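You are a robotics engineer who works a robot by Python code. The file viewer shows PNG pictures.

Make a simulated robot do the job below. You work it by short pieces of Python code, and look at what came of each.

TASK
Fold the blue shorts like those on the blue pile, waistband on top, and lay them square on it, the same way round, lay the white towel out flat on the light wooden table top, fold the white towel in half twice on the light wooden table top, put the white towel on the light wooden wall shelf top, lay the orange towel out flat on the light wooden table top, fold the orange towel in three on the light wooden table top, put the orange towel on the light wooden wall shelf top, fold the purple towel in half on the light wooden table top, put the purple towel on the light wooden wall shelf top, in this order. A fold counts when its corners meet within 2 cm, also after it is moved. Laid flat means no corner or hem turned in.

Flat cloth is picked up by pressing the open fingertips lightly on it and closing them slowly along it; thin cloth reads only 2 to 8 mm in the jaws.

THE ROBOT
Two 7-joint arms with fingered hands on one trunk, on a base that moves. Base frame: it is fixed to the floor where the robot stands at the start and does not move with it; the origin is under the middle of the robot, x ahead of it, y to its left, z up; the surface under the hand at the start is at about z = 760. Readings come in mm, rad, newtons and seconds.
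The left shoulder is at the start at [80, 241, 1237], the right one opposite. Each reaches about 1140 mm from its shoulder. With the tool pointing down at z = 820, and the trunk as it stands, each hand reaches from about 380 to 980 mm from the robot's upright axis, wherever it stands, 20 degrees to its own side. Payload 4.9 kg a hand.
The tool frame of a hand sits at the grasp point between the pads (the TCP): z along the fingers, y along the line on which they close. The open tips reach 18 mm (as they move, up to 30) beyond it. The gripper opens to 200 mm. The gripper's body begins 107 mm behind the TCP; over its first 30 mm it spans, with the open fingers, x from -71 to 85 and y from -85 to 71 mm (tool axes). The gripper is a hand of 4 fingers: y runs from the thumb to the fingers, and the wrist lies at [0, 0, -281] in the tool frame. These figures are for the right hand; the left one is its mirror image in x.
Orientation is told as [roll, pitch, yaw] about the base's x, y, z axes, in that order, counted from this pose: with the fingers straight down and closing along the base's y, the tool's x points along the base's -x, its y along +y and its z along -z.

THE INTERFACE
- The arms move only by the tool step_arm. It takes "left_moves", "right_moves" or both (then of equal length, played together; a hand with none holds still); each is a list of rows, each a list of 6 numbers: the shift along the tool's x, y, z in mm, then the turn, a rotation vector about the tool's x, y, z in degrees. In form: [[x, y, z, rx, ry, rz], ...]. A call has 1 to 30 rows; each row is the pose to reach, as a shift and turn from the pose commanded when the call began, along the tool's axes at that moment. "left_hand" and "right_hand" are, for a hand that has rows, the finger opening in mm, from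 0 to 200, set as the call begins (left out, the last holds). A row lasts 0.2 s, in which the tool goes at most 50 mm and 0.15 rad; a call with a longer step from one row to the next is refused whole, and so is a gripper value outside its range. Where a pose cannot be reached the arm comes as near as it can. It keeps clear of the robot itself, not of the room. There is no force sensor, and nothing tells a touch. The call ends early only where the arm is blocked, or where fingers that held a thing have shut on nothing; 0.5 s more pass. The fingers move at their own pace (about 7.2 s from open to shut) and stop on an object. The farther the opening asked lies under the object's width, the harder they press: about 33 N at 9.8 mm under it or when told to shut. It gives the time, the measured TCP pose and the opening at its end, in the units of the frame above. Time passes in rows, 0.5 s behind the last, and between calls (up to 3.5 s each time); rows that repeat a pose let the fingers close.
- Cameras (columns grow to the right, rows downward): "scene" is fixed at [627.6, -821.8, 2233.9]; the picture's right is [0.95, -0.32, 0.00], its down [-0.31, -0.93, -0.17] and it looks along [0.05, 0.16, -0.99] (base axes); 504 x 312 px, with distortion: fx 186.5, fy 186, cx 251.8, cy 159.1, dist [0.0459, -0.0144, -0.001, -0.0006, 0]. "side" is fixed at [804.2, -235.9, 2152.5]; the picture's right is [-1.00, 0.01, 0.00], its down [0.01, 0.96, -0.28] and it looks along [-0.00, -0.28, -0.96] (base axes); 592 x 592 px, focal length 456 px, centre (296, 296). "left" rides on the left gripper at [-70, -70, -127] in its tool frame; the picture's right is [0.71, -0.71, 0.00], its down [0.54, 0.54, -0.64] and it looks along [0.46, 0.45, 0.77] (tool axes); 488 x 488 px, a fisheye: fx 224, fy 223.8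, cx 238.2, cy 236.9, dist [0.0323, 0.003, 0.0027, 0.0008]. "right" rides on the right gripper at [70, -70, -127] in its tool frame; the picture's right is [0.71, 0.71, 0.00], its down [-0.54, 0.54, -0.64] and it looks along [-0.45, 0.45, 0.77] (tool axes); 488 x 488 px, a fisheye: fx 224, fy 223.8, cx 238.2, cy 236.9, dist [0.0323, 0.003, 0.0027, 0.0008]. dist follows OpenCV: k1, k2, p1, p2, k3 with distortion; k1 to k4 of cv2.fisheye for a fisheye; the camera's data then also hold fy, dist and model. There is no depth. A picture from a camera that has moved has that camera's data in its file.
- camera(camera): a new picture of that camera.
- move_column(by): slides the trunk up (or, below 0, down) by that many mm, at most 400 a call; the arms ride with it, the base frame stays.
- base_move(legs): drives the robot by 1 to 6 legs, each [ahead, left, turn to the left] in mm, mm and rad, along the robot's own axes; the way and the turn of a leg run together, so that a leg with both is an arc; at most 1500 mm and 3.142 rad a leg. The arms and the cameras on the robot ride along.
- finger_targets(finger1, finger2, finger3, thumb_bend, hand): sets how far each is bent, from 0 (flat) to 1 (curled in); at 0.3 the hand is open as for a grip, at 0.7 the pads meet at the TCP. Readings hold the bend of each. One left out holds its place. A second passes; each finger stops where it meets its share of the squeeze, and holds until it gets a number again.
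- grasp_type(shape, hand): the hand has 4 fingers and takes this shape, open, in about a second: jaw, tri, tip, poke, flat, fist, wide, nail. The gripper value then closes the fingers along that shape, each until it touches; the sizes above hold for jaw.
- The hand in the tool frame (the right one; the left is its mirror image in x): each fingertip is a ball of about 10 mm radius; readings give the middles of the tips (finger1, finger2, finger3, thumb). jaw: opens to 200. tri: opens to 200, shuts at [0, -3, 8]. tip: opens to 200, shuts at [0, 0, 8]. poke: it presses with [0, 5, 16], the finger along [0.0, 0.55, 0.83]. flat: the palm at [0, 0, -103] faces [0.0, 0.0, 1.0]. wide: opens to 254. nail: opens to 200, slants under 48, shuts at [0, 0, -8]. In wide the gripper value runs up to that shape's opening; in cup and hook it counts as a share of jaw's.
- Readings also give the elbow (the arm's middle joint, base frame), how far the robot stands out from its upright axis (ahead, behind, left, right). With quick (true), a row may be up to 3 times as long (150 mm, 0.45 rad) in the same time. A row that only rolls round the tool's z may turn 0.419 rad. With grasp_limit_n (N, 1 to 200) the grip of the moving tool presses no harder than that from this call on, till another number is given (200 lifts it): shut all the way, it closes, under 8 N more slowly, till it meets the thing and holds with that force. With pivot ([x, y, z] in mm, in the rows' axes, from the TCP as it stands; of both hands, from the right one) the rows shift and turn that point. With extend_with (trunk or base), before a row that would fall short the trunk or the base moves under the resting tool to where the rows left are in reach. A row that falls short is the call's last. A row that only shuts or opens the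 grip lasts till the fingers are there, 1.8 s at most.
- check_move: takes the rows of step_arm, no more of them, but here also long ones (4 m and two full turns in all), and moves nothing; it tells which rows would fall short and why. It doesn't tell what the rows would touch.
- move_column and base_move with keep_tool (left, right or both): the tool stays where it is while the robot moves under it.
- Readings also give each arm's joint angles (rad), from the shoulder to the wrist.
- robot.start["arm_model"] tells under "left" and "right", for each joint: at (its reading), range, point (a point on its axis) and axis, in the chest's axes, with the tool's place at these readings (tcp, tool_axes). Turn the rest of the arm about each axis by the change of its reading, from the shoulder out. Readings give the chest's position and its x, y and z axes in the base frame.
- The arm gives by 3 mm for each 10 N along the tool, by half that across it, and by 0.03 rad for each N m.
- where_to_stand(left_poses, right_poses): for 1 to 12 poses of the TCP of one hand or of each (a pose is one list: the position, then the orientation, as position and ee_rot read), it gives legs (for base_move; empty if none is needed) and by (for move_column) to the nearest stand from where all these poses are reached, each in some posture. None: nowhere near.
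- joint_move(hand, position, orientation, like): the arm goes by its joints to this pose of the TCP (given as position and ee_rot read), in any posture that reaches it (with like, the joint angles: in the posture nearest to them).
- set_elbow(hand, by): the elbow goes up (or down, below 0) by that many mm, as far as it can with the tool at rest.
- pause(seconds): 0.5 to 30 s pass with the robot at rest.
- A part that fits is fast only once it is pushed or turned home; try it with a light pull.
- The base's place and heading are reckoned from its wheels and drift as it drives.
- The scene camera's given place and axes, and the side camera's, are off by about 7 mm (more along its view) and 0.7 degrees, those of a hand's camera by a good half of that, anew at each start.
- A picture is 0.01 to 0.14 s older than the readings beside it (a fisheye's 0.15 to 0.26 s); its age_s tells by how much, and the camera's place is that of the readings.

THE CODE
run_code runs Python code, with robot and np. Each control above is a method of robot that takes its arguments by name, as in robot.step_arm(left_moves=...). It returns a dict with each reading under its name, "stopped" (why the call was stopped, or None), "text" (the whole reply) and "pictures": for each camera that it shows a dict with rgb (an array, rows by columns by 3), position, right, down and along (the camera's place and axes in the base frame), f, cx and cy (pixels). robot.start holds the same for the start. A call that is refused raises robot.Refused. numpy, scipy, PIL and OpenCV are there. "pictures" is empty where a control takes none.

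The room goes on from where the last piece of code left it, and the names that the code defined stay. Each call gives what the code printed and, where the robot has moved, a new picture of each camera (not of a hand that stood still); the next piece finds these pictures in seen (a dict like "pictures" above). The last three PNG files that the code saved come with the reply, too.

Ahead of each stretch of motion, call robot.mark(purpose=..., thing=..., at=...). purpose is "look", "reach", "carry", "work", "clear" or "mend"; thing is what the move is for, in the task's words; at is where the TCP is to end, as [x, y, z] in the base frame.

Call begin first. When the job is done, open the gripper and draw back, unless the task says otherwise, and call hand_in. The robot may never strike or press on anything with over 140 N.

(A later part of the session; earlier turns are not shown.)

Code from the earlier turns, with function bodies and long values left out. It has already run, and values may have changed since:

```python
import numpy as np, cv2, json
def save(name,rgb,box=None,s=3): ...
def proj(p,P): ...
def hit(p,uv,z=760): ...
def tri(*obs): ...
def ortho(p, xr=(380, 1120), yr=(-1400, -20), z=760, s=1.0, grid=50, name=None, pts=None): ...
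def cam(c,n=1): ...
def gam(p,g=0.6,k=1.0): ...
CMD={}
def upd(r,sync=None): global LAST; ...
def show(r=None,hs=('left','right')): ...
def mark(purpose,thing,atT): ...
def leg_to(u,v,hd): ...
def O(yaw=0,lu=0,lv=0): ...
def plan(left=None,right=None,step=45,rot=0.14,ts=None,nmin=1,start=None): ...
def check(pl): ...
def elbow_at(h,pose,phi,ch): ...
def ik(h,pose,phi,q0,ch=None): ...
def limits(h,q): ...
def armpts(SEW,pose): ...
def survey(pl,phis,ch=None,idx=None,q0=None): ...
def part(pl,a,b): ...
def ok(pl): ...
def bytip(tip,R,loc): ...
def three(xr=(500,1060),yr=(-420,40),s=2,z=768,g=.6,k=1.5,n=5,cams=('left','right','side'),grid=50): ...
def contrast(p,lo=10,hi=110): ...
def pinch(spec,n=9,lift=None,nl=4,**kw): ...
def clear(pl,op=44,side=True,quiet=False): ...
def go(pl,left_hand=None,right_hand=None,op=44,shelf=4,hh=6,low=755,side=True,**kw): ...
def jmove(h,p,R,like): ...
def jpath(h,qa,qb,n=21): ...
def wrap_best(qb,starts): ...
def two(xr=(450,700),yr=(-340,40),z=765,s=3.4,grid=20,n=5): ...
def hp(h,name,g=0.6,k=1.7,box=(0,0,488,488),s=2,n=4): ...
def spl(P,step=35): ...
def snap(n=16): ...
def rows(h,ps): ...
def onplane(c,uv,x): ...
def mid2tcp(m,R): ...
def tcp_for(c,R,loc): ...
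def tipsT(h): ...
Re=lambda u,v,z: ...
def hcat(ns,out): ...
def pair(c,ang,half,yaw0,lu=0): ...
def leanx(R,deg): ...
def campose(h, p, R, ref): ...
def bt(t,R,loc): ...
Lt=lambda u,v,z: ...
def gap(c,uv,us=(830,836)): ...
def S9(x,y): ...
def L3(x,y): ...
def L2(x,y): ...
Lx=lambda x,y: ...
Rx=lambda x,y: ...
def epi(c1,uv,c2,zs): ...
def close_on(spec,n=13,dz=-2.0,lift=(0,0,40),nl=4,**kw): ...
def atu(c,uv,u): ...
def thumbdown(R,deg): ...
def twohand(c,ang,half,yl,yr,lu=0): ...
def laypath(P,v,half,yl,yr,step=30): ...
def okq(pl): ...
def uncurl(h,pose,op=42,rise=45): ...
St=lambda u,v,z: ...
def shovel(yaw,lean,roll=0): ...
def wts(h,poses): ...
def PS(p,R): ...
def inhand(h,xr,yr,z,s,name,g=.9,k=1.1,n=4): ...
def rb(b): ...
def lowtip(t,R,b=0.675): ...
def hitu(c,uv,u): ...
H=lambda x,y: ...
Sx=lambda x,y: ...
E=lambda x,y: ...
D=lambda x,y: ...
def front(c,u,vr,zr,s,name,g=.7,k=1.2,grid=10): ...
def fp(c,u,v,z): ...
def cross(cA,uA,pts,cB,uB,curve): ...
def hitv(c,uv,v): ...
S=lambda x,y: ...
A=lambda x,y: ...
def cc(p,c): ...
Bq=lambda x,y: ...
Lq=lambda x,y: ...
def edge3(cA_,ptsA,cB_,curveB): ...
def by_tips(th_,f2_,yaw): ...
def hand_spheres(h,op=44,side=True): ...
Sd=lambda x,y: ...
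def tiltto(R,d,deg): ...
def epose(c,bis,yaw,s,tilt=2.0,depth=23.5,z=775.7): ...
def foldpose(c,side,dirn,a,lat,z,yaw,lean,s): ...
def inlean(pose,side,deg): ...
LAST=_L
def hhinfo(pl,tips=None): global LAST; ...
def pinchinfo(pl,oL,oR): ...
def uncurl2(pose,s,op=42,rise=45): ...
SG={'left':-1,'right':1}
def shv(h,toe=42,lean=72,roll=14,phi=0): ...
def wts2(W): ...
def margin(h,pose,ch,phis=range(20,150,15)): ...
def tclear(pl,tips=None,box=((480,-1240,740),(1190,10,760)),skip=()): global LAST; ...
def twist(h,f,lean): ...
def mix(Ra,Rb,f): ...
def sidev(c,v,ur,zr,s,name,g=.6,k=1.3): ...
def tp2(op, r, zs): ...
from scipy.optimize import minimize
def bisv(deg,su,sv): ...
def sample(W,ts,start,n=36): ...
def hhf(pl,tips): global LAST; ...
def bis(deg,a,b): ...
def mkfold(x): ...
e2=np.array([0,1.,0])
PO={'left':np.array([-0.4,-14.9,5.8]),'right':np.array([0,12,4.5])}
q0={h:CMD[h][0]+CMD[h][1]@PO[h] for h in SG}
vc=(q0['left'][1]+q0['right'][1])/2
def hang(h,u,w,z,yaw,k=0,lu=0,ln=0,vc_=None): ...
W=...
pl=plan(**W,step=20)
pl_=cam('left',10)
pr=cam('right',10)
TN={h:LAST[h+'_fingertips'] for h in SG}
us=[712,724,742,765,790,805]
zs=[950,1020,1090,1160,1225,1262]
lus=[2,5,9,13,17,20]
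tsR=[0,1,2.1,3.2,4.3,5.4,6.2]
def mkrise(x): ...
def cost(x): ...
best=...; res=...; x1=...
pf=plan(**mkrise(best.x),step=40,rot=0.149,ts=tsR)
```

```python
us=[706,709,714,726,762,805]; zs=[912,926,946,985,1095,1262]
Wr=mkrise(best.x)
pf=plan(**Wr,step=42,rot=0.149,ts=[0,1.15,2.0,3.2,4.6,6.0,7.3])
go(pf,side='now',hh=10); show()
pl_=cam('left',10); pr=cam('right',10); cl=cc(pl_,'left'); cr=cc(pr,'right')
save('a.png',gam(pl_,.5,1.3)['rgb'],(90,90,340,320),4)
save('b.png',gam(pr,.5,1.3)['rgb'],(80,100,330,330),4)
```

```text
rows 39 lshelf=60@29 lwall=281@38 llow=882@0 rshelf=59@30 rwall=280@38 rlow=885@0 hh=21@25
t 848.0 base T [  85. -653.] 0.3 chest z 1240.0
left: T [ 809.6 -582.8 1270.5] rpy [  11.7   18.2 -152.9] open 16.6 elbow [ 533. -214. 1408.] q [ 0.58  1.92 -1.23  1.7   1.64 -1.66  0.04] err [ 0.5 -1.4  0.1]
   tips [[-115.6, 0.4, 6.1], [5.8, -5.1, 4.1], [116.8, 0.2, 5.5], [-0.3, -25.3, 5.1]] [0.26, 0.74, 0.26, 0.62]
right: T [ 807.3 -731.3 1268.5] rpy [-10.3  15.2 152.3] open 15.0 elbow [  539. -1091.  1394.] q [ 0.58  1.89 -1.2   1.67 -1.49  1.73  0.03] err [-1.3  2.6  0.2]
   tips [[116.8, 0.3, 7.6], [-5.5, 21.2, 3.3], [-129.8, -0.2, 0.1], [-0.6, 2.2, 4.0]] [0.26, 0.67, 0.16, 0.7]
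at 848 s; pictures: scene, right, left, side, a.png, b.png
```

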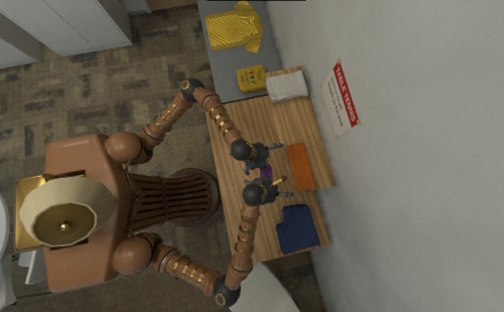

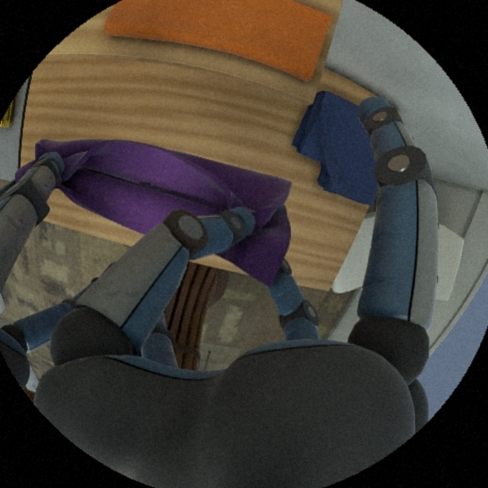

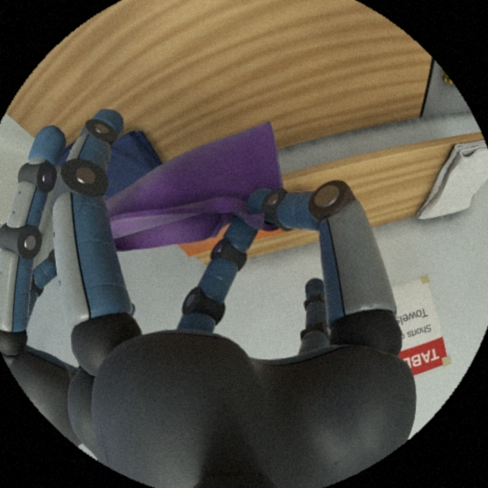

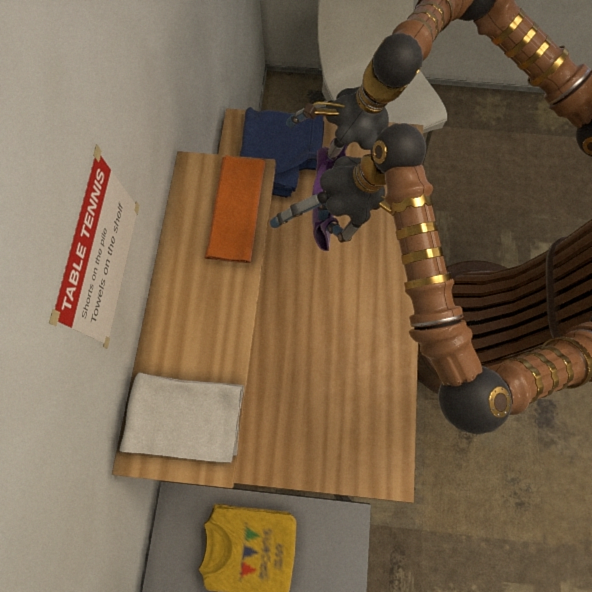

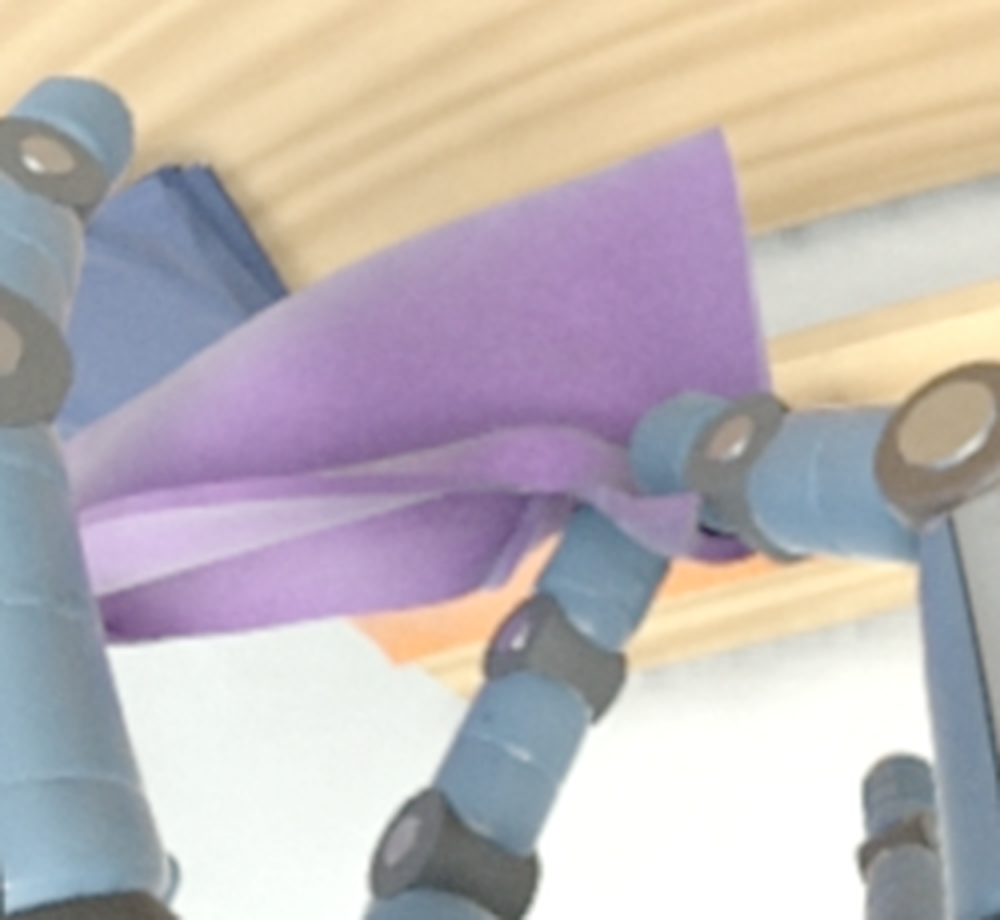

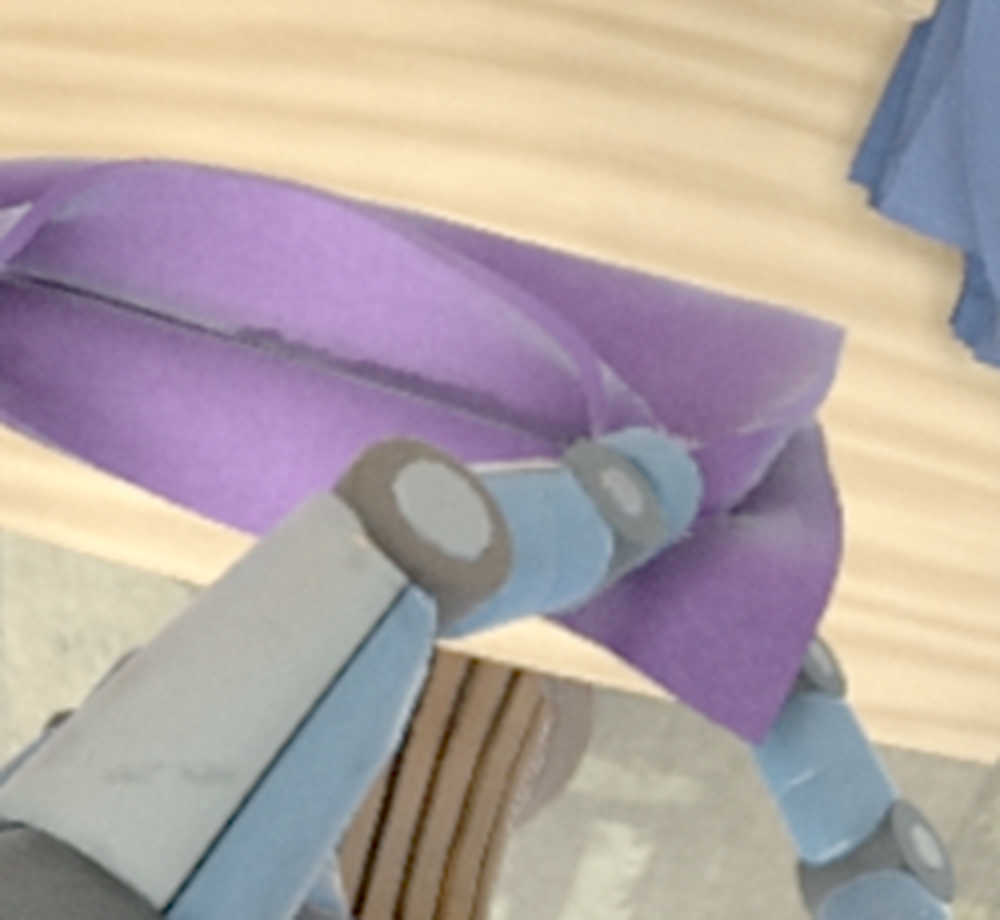

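```python
upd(robot.base_move(legs=[leg_to(130,-358,0)]),['left','right']); show()
pl_=cam('left',8); pr=cam('right',8); cl=cc(pl_,'left'); cr=cc(pr,'right')
S1=snap(12)
pts=[hit(S1,proj(S1,t),1130) for h in SG for t in tipsT(h)]
ortho(gam(S1,.8,1.2),xr=(700,1220),yr=(-700,-20),s=1.5,z=1130,grid=20,name='a.png',pts=pts)
ortho(gam(cr,.7,1.2),xr=(880,1220),yr=(-620,-150),s=2.2,z=1123,grid=20,name='b.png')
ortho(gam(cl,.7,1.2),xr=(880,1220),yr=(-620,-150),s=2.2,z=1123,grid=20,name='c.png')
```

```text
t 850.8 base T [ 130. -363.] 0.2 chest z 1240.0
left: T [ 854.8 -291.1 1270.4] rpy [  11.7   18.3 -152.4] open 16.6 elbow [ 576.   76. 1409.] q [ 0.58  1.92 -1.23  1.7   1.64 -1.66  0.04] err [0. 0. 0.]
   tips [[-115.6, 0.4, 6.1], [5.8, -5.1, 4.1], [116.8, 0.2, 5.5], [-0.3, -25.3, 5.1]] [0.26, 0.74, 0.26, 0.62]
right: T [ 852.4 -439.6 1268.7] rpy [-10.3  15.3 152.3] open 15.0 elbow [ 585. -801. 1394.] q [ 0.58  1.89 -1.2   1.67 -1.49  1.73  0.03] err [0. 0. 0.]
   tips [[116.8, 0.3, 7.6], [-5.5, 21.2, 3.3], [-129.8, -0.2, 0.1], [-0.6, 2.2, 4.0]] [0.26, 0.67, 0.16, 0.7]
at 851 s; pictures: scene, right, left, side, a.png, b.png, c.png
```

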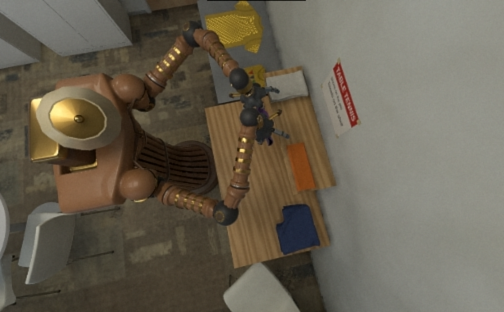

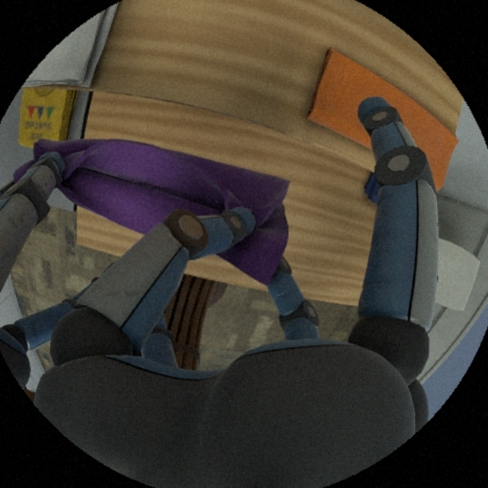

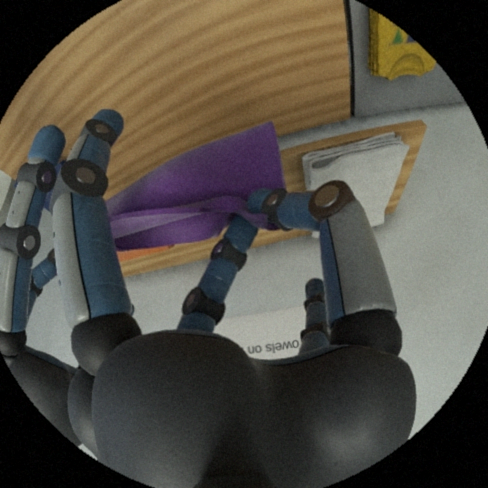

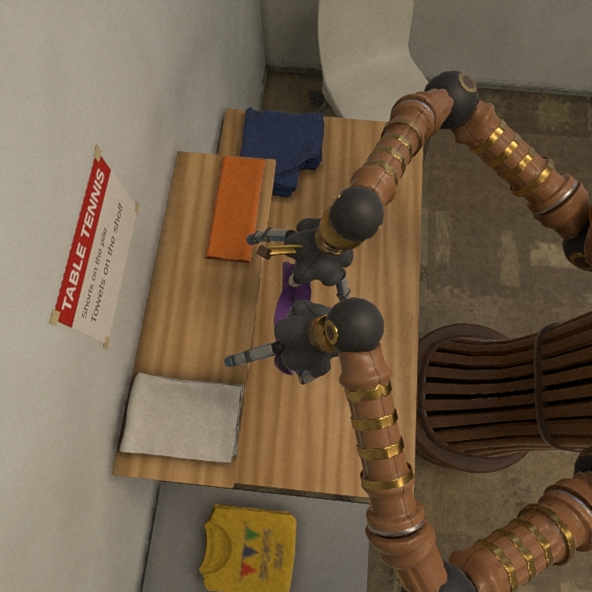

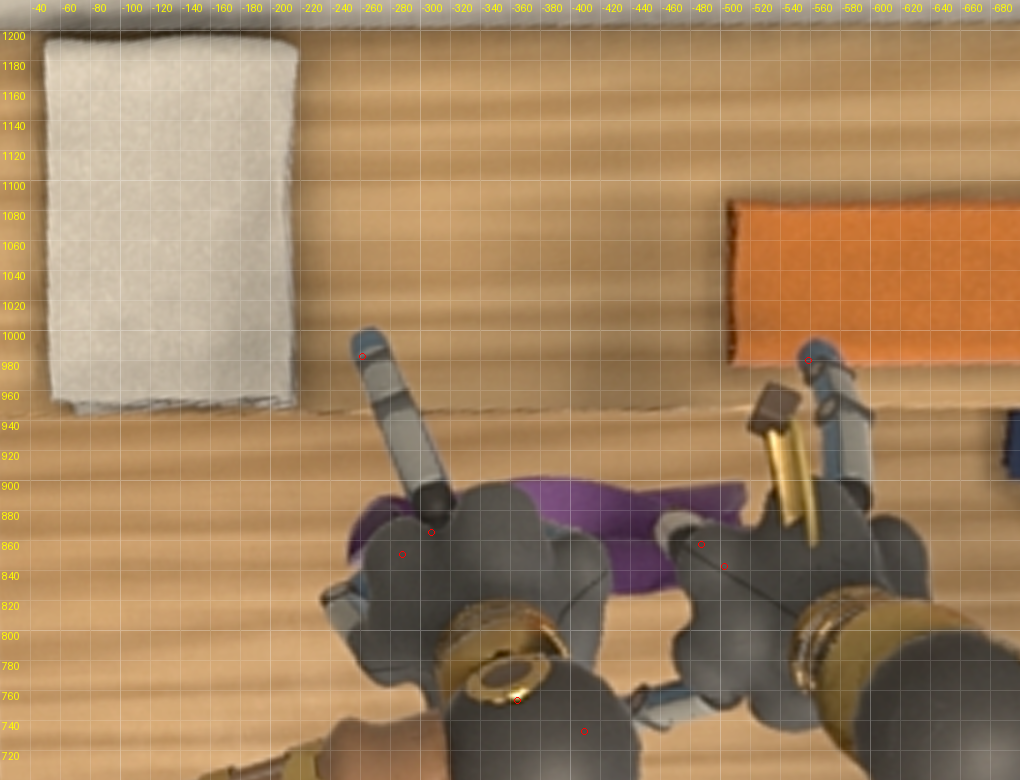

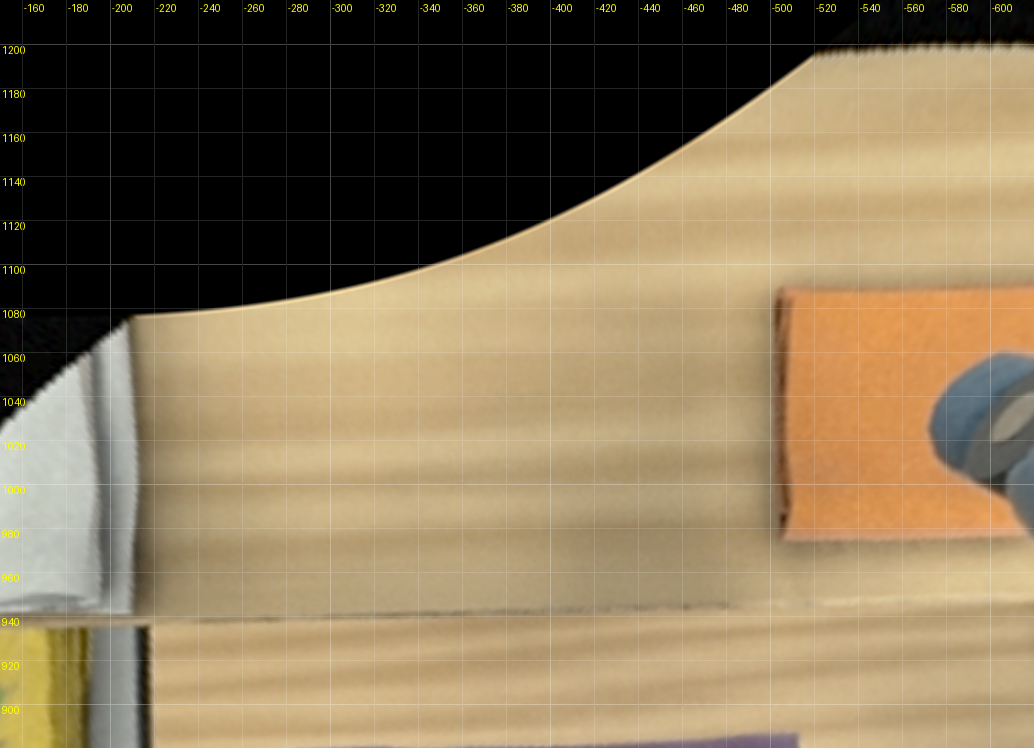

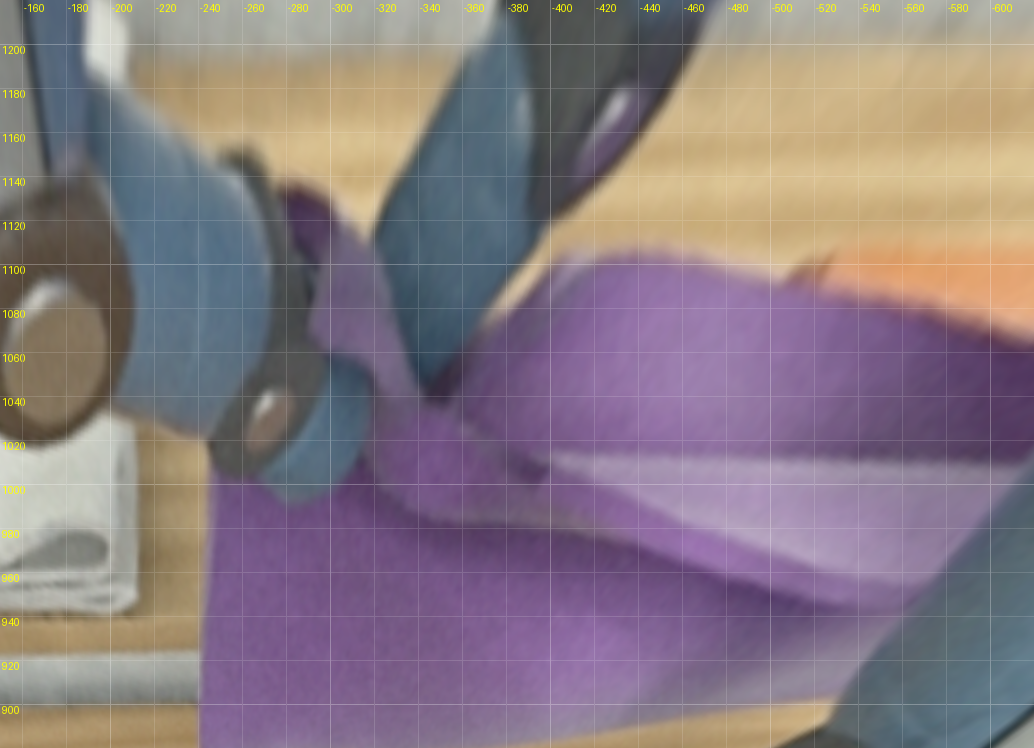

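```python
PO={'left':np.array([1.5,-15,4.8]),'right':np.array([-2,11.8,3.8])}
q1={h:CMD[h][0]+CMD[h][1]@PO[h] for h in SG}; print(q1,np.linalg.norm(q1['left']-q1['right']))
print('spine R',tri((cr,(291,182)),(S1,proj(S1,np.array([895-7,-517+4,1130.]))))[0].round(),'spine L',tri((cl,(270,122)),(cr,(36,143))))
WHITE=((938,-213,1100),(1195,-45,1146)); ORNG=((974,-782,1100),(1090,-500,1143)); SH2=((939,-797,1100),(1210,0,1119))
seq=[(960,1264,26,0),(1050,1254,30,2),(1083,1237,31,4),(1078,1222,28,7),(1056,1199,21,12),(1030,1172,14,18),(1011,1153,10,22),(1003,1146,8,24)]
W={h:[hang(h,u+SG[h]*1.5,170,z,y,0,lu,ln,vc_=-352) for u,z,lu,ln in seq] for h,y in(('left',207),('right',153))}
pl=plan(**W,step=24,rot=0.1,ts=[0,4,7.4,9.4,10.8,12.8,15,16.8,17.8])
for b in (WHITE,ORNG,SH2): print([min(v) for v in tclear(pl,box=b).values()])
print([x[0] for x in hhinfo(pl)]); clear(pl,side='now'); check(pl)
```

```text
{'left': array([ 851.85611435, -277.15466468, 1263.52158914]), 'right': array([ 846.9795406 , -449.08477919, 1262.52849257])} 172.00212640603954
spine R [ 887. -506. 1149.] spine L (array([ 847.4706769 , -231.18704784, 1201.12661027]), [25.62405334325736, 25.62405334325737])
[(6, 25), (147, 20)]
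[(158, 6), (12, 11)]
[(12, 27), (13, 13)]
[18, 16, 14, 12, 10, 8, 7, 7, 9, 12, 15, 16, 16, 16, 17, 17, 17, 17, 17, 18, 18, 18, 19, 19, 19, 19]
rows 26 lshelf=13@25 lwall=15@13 llow=1133@25 rshelf=14@25 rwall=9@13 rlow=1135@25 hh=7@7
every row is in reach
left fingertips at the last pose, as now bent (base frame): [[863.0, -427.0, 1138.0], [974.0, -379.0, 1152.0], [1077.0, -344.0, 1167.0], [963.0, -364.0, 1142.0]]
right fingertips at the last pose, as now bent (base frame): [[1056.0, -595.0, 1164.0], [944.0, -546.0, 1143.0], [851.0, -464.0, 1140.0], [958.0, -535.0, 1151.0]]
at 851 s; pictures: scene, side
```

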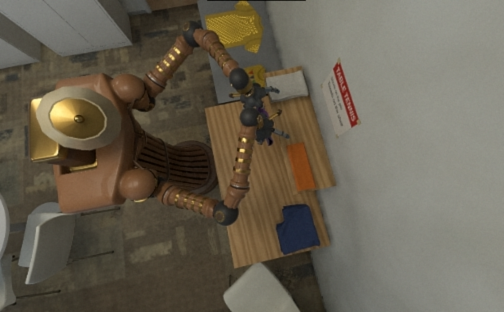

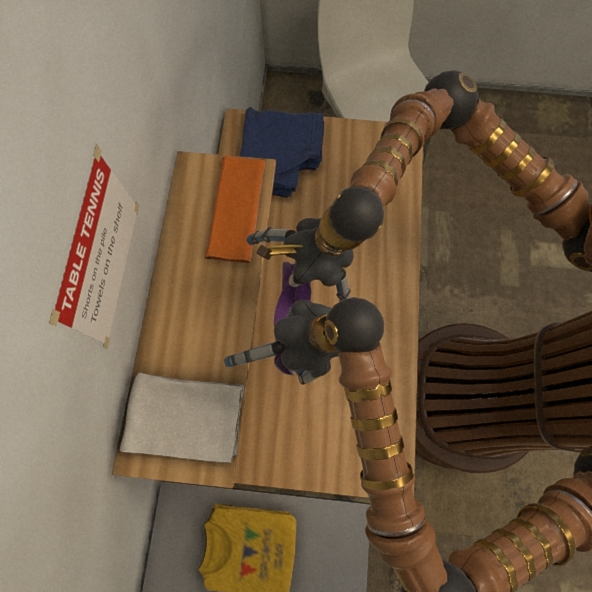

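```python
seq=[(960,1264,25,0,3),(1048,1254,29,2,3),(1078,1237,30,4,2),(1074,1222,27,6,1),(1054,1199,20,10,0),(1029,1172,14,14,0),(1011,1153,10,17,0),(1004,1146,8,18,0)]
W={h:[hang(h,u+SG[h]*1.0,171,z,y,k,lu,ln,vc_=-353) for u,z,lu,ln,k in seq] for h,y in(('left',206),('right',154))}
pl=plan(**W,step=24,rot=0.1,ts=[0,4,7.4,9.4,10.8,12.8,15,16.8,17.8])
for b in (WHITE,ORNG,SH2): print([min(v) for v in tclear(pl,box=b).values()])
mark('carry','purple towel',pl['right'][-1][0])
go(pl,side='now',hh=8); show()
pl_=cam('left',10); pr=cam('right',10); cl=cc(pl_,'left'); cr=cc(pr,'right')
save('a.png',gam(pl_,.5,1.3)['rgb'],(90,110,340,320),4)
save('b.png',gam(pr,.5,1.3)['rgb'],(20,40,340,310),3.3)
S1=snap(12); ortho(gam(S1,.6,1.3),xr=(920,1160),yr=(-560,-160),s=2.6,z=1126,grid=20,name='c.png')
```

```text
[(12, 25), (150, 20)]
[(160, 6), (16, 11)]
[(13, 27), (14, 13)]
rows 25 lshelf=14@24 lwall=17@12 llow=1132@24 rshelf=15@24 rwall=12@12 rlow=1134@24 hh=19@0
t 856.9 base T [ 130. -363.] 0.2 chest z 1239.9
left: T [1005.4 -280.3 1156.7] rpy [  21.6    7.1 -153.8] open 16.6 elbow [ 620.   54. 1298.] q [ 0.49  1.68 -1.29  1.28  1.59 -1.47 -0.33] err [-0.5 -0.7  1. ]
   tips [[-115.6, 0.4, 6.1], [5.8, -3.4, 4.5], [116.8, 0.2, 5.5], [-0.3, -25.3, 5.1]] [0.26, 0.73, 0.26, 0.62]
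right: T [1009.5 -430.8 1155.4] rpy [-21.3   7.2 153.9] open 15.0 elbow [ 628. -766. 1293.] q [ 0.47  1.66 -1.27  1.26 -1.58  1.49 -0.32] err [-0.6 -0.5  1.3]
   tips [[116.8, 0.3, 7.6], [-5.5, 21.2, 3.3], [-129.8, -0.2, 0.1], [-0.6, 2.2, 4.0]] [0.26, 0.67, 0.16, 0.7]
at 857 s; pictures: scene, right, left, side, a.png, b.png, c.png
```

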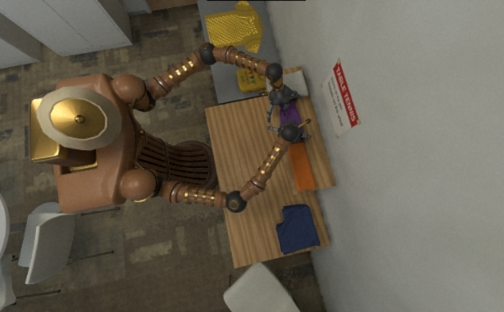

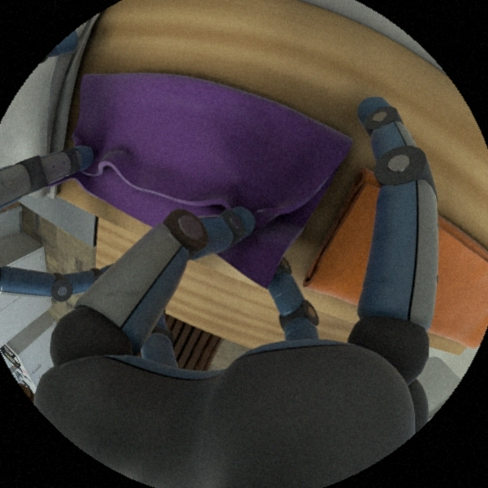

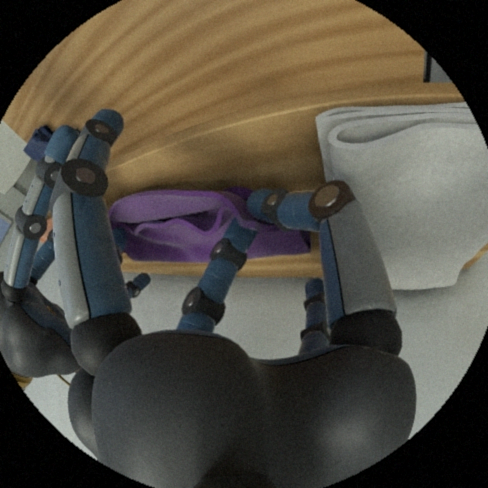

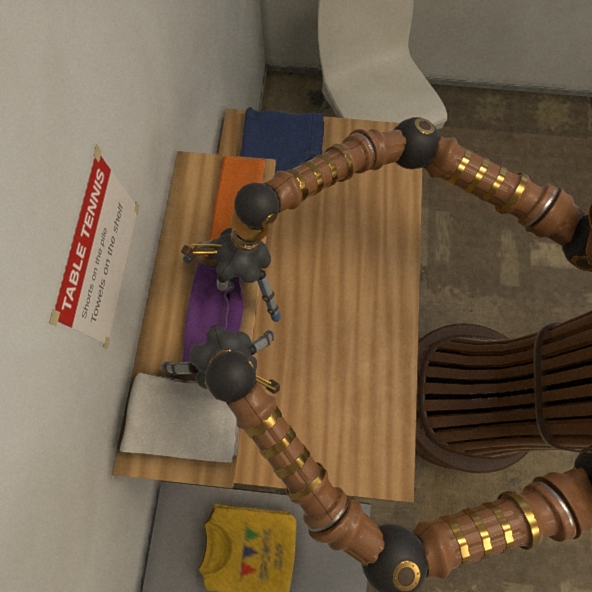

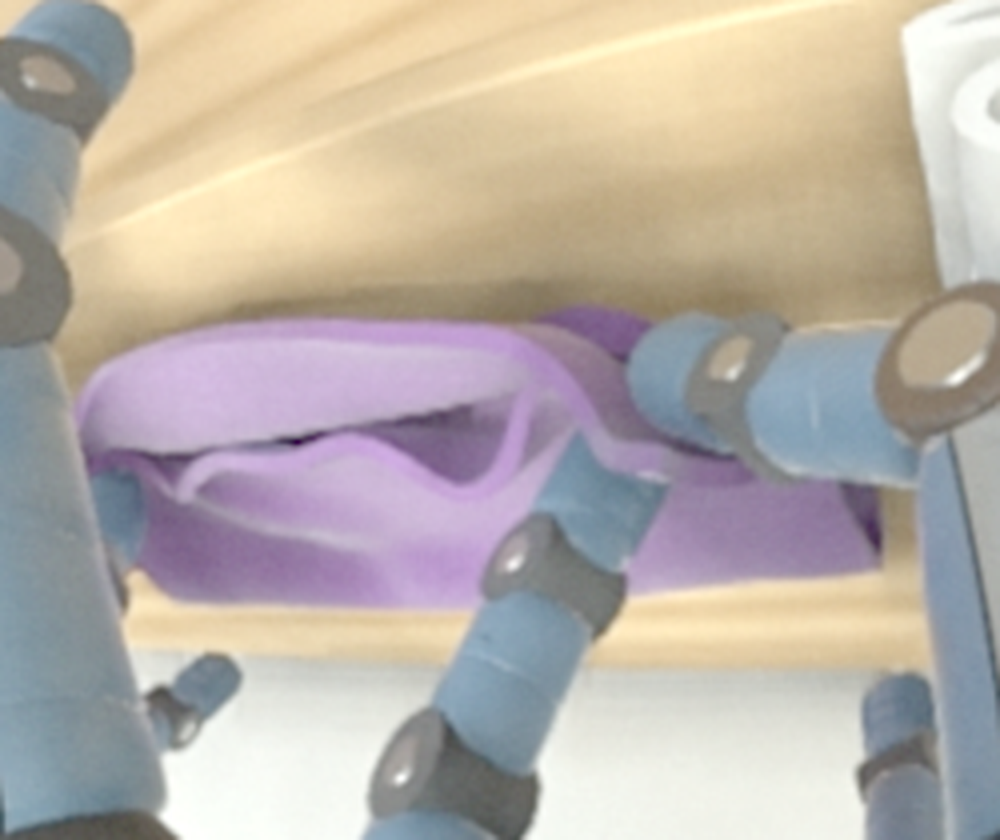

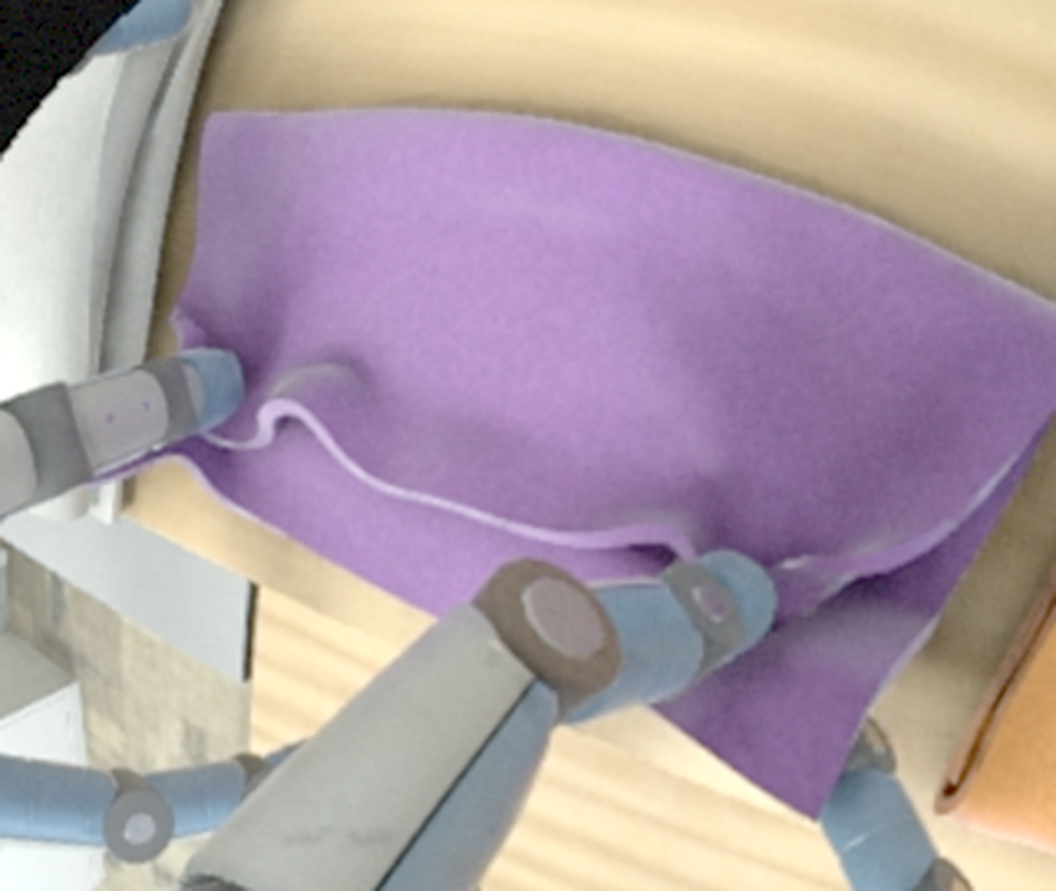

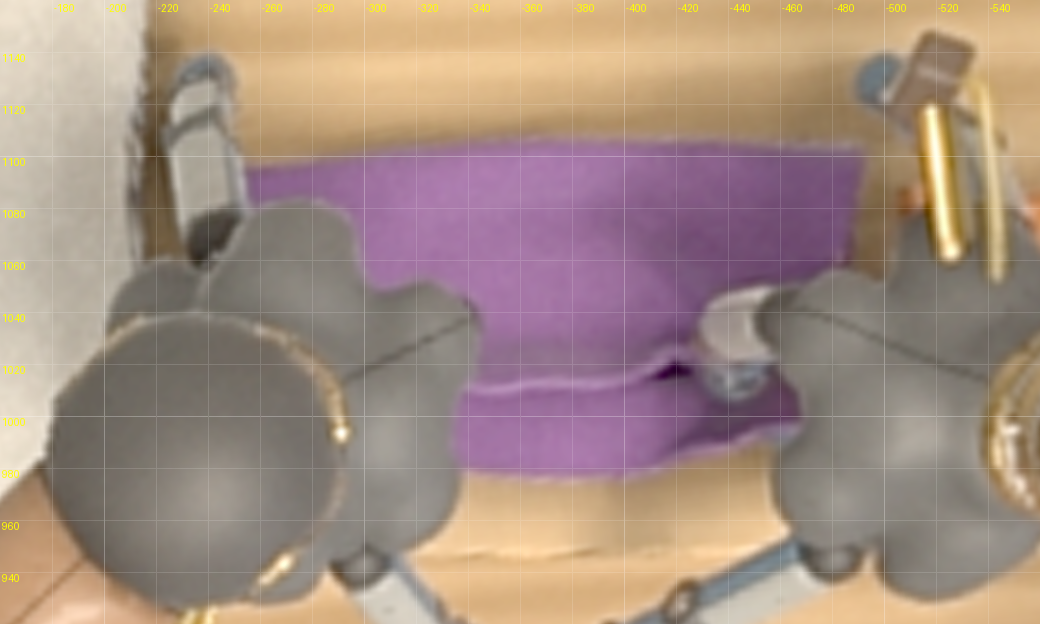

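```python
pl={}
for h in SG:
    p,R=CMD[h]; o=-SG[h]; out=[]
    for i in range(9):
        s=(i+1)/9; out.append((p+[-32*s**1.15,o*7*min(1,2*s),3*s],R))
    q=out[-1][0]
    out+=[(q+[-a,0,dz],R) for a,dz in((5,7),(8,18),(9,30),(8,38))]
    pl[h]=out
T44={h:[[-146*SG[h]*-1,0,-13],[0,32,8],[146*SG[h]*-1,0,-13],[0,-32,8]] for h in SG}
for b in (WHITE,ORNG,SH2): print([min(v) for v in tclear(pl,T44,box=b).values()])
print(hhinfo(pl,T44))
```

```text
[(7, 26), (161, 20)]
[(179, 12), (10, 11)]
[(8, 27), (6, 13)]
[(13, 6, 20), (16, 6, 20), (20, 6, 20), (23, 6, 20), (24, 6, 20), (24, 6, 20), (24, 6, 20), (24, 6, 20), (24, 6, 20), (24, 6, 20), (24, 6, 20), (24, 6, 20), (24, 6, 20)]
at 857 s; pictures: none, as the robot has not moved
```

```python
mark('clear','purple towel',pl['right'][-1][0])
go(pl,left_hand=42,right_hand=42,side='now',hh=8); show()
pl_=cam('left',10); pr=cam('right',10); cl=cc(pl_,'left'); cr=cc(pr,'right')
save('a.png',gam(pl_,.5,1.3)['rgb'],(90,130,340,320),4)
save('b.png',gam(pr,.5,1.3)['rgb'],(30,40,340,290),3.3)
S1=snap(12); ortho(gam(S1,.6,1.3),xr=(920,1160),yr=(-560,-160),s=2.6,z=1126,grid=20,name='c.png')
```

```text
rows 13 lshelf=14@0 lwall=81@0 llow=1132@0 rshelf=16@1 rwall=76@0 rlow=1134@0 hh=26@0
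t 859.9 base T [ 130. -363.] 0.2 chest z 1240.0
left: T [ 965.6 -272.9 1197.3] rpy [  21.6    7.1 -153.8] open 41.9 elbow [ 605.   78. 1317.] q [ 0.55  1.71 -1.24  1.4   1.63 -1.52 -0.26] err [-0.3 -0.2  0.6]
   tips [[-144.2, -0.7, -11.4], [0.6, 31.7, 7.6], [146.0, -0.4, -13.5], [0.3, -31.3, 7.3]] [0.0, 0.62, 0.0, 0.62]
right: T [ 969.7 -438.  1196.4] rpy [-21.3   7.2 153.9] open 42.2 elbow [ 613. -791. 1314.] q [ 0.53  1.7  -1.23  1.38 -1.54  1.53 -0.25] err [-0.5 -0.6  1.3]
   tips [[146.2, -0.3, -13.4], [-1.0, 30.4, 8.0], [-143.1, -0.3, -11.4], [0.1, -30.8, 8.3]] [0.0, 0.62, 0.0, 0.62]
at 860 s; pictures: scene, right, left, side, a.png, b.png, c.png
```

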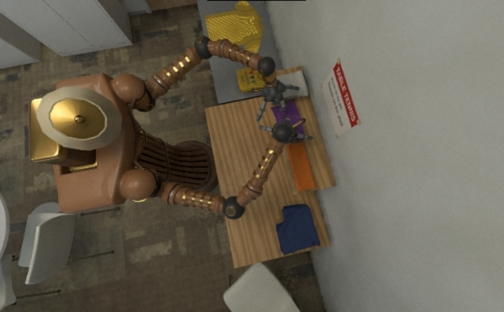

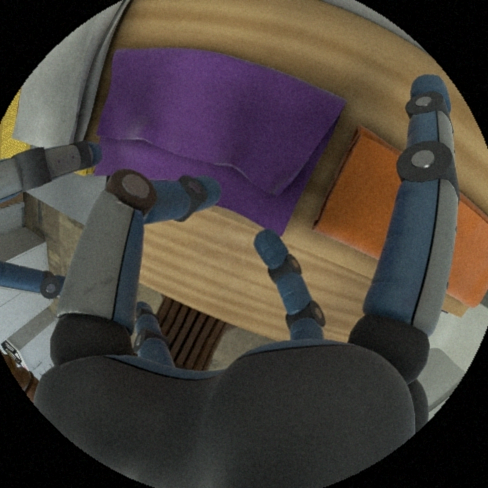

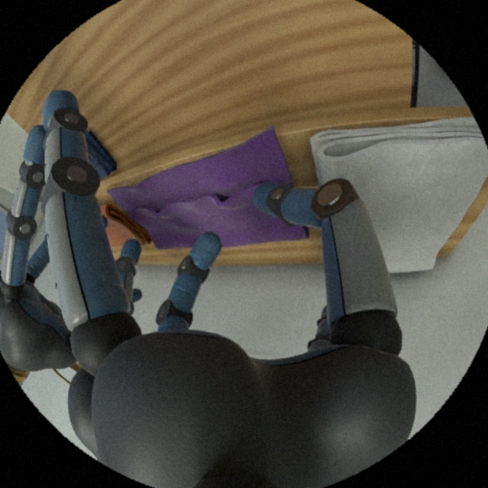

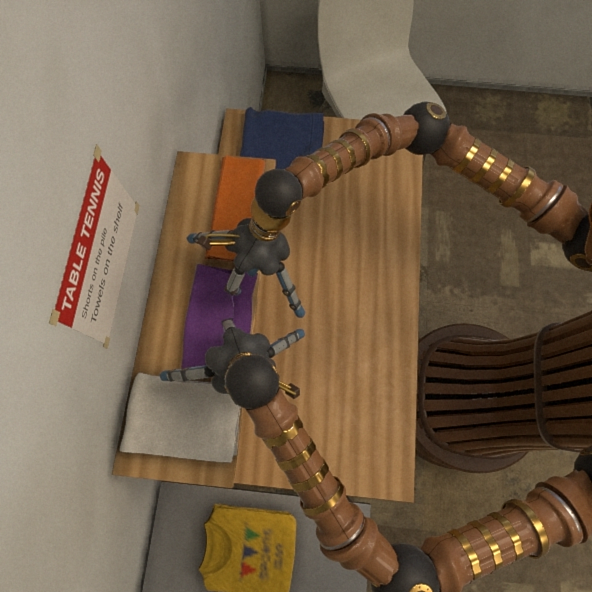

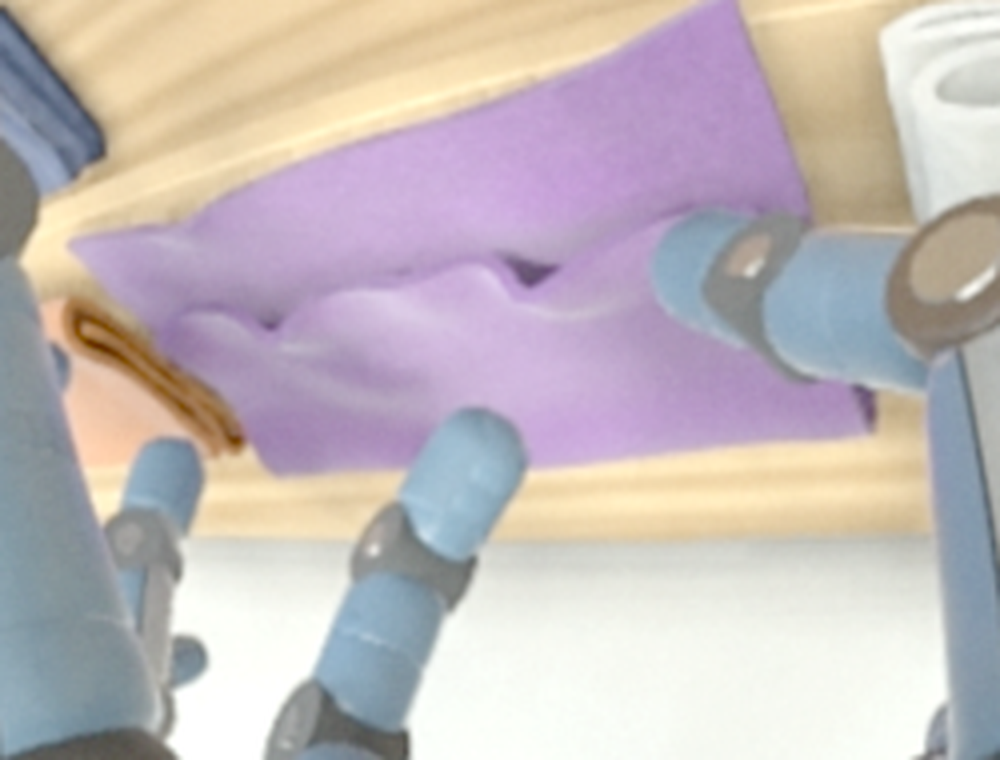

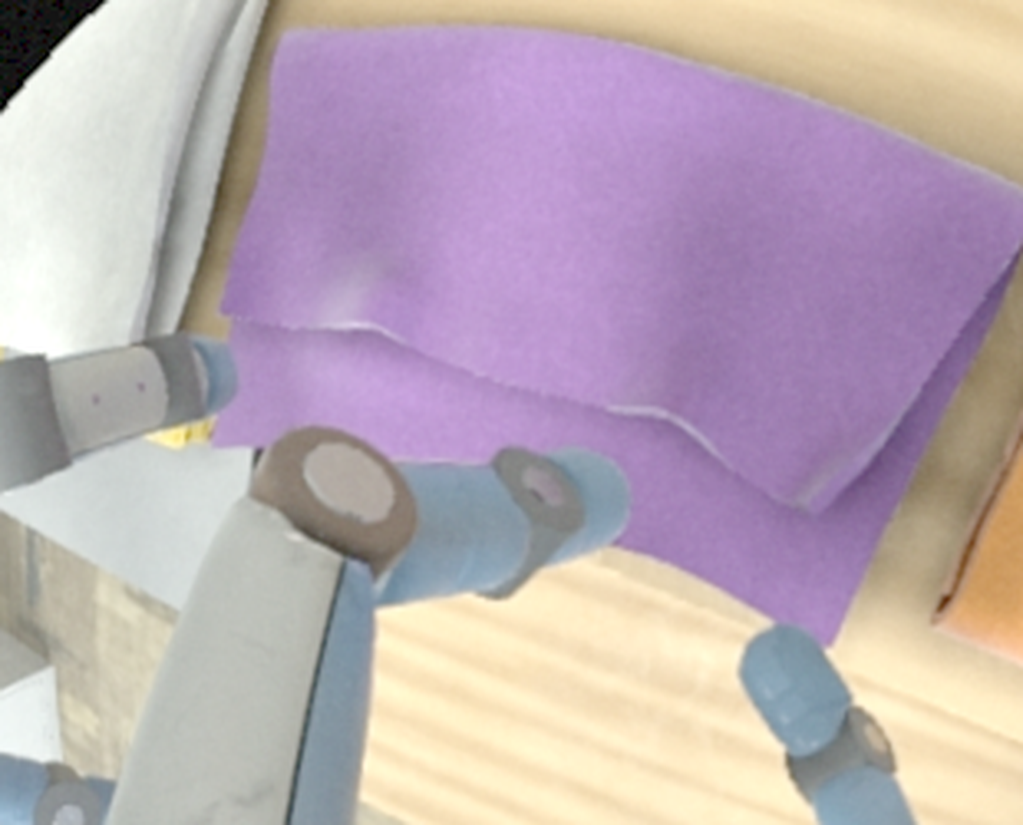

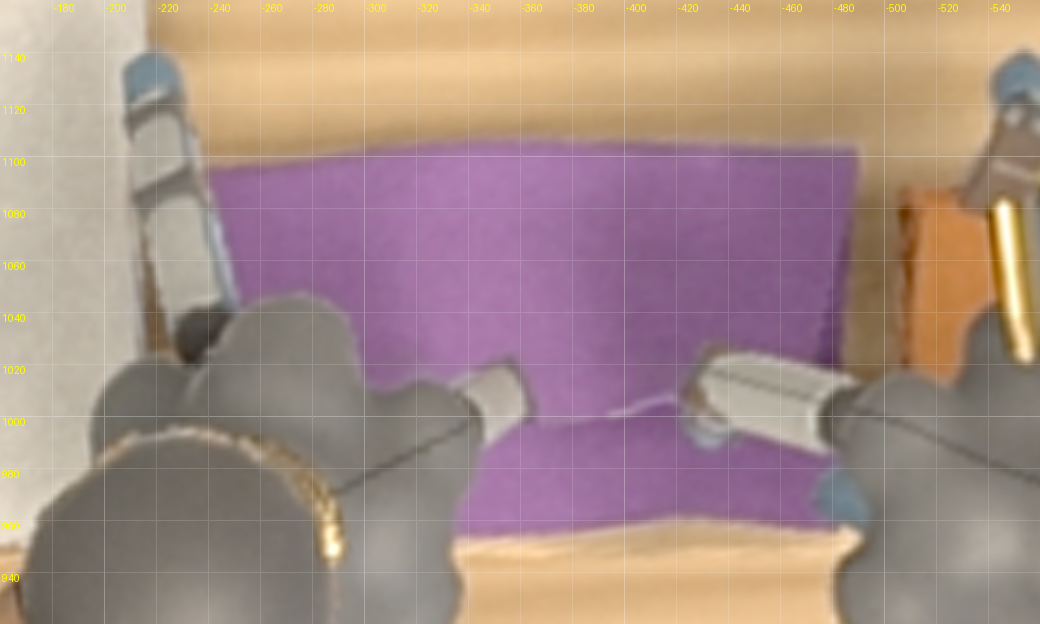

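```python
pl_=cam('left',20); pr=cam('right',20); cl=cc(pl_,'left'); cr=cc(pr,'right')
ortho(gam(cr,.5,1.4),xr=(910,1130),yr=(-520,-190),s=3.2,z=1124,grid=20,name='a.png')
ortho(gam(cl,.5,1.4),xr=(910,1130),yr=(-520,-190),s=3.2,z=1124,grid=20,name='b.png')
A_=lambda x,y:(90+x/4,130+y/4); B_=lambda x,y:(30+x/3.3,40+y/3.3)
print(cl['position'],cr['position'])
for nm,a,b in (('lower R',(70,243),(835,645)),('lower L',(735,-3),(213,447)),('upper R',(165,335),(810,512)),('ripple L',(530,295),(368,327)),('ripple R',(275,338),(660,410))):
    X,e=tri((cl,A_(*a)),(cr,B_(*b))); print(nm,X.round(1),np.round(e,1))
print('upper L',[hit(cr,B_(222,315),z).round(1) for z in(1124,1128,1134)])
```

```text
[ 838.79413986 -206.46631948 1283.5722005 ] [1020.95230199 -445.41504047 1344.28270465]
lower R [ 954.4 -482.5 1124.7] [1.3 1.3]
lower L [ 932.1 -243.1 1125.8] [1.9 1.9]
upper R [ 992.  -456.8 1141.5] [1.6 1.6]
ripple L [ 995.6 -313.3 1143.7] [1.3 1.3]
ripple R [1001.3 -408.7 1142.7] [0.8 0.8]
upper L [array([ 980.1, -234.3, 1124. ]), array([ 980.8, -238.1, 1128. ]), array([ 981.9, -243.9, 1134. ])]
at 860 s; pictures: a.png, b.png
```

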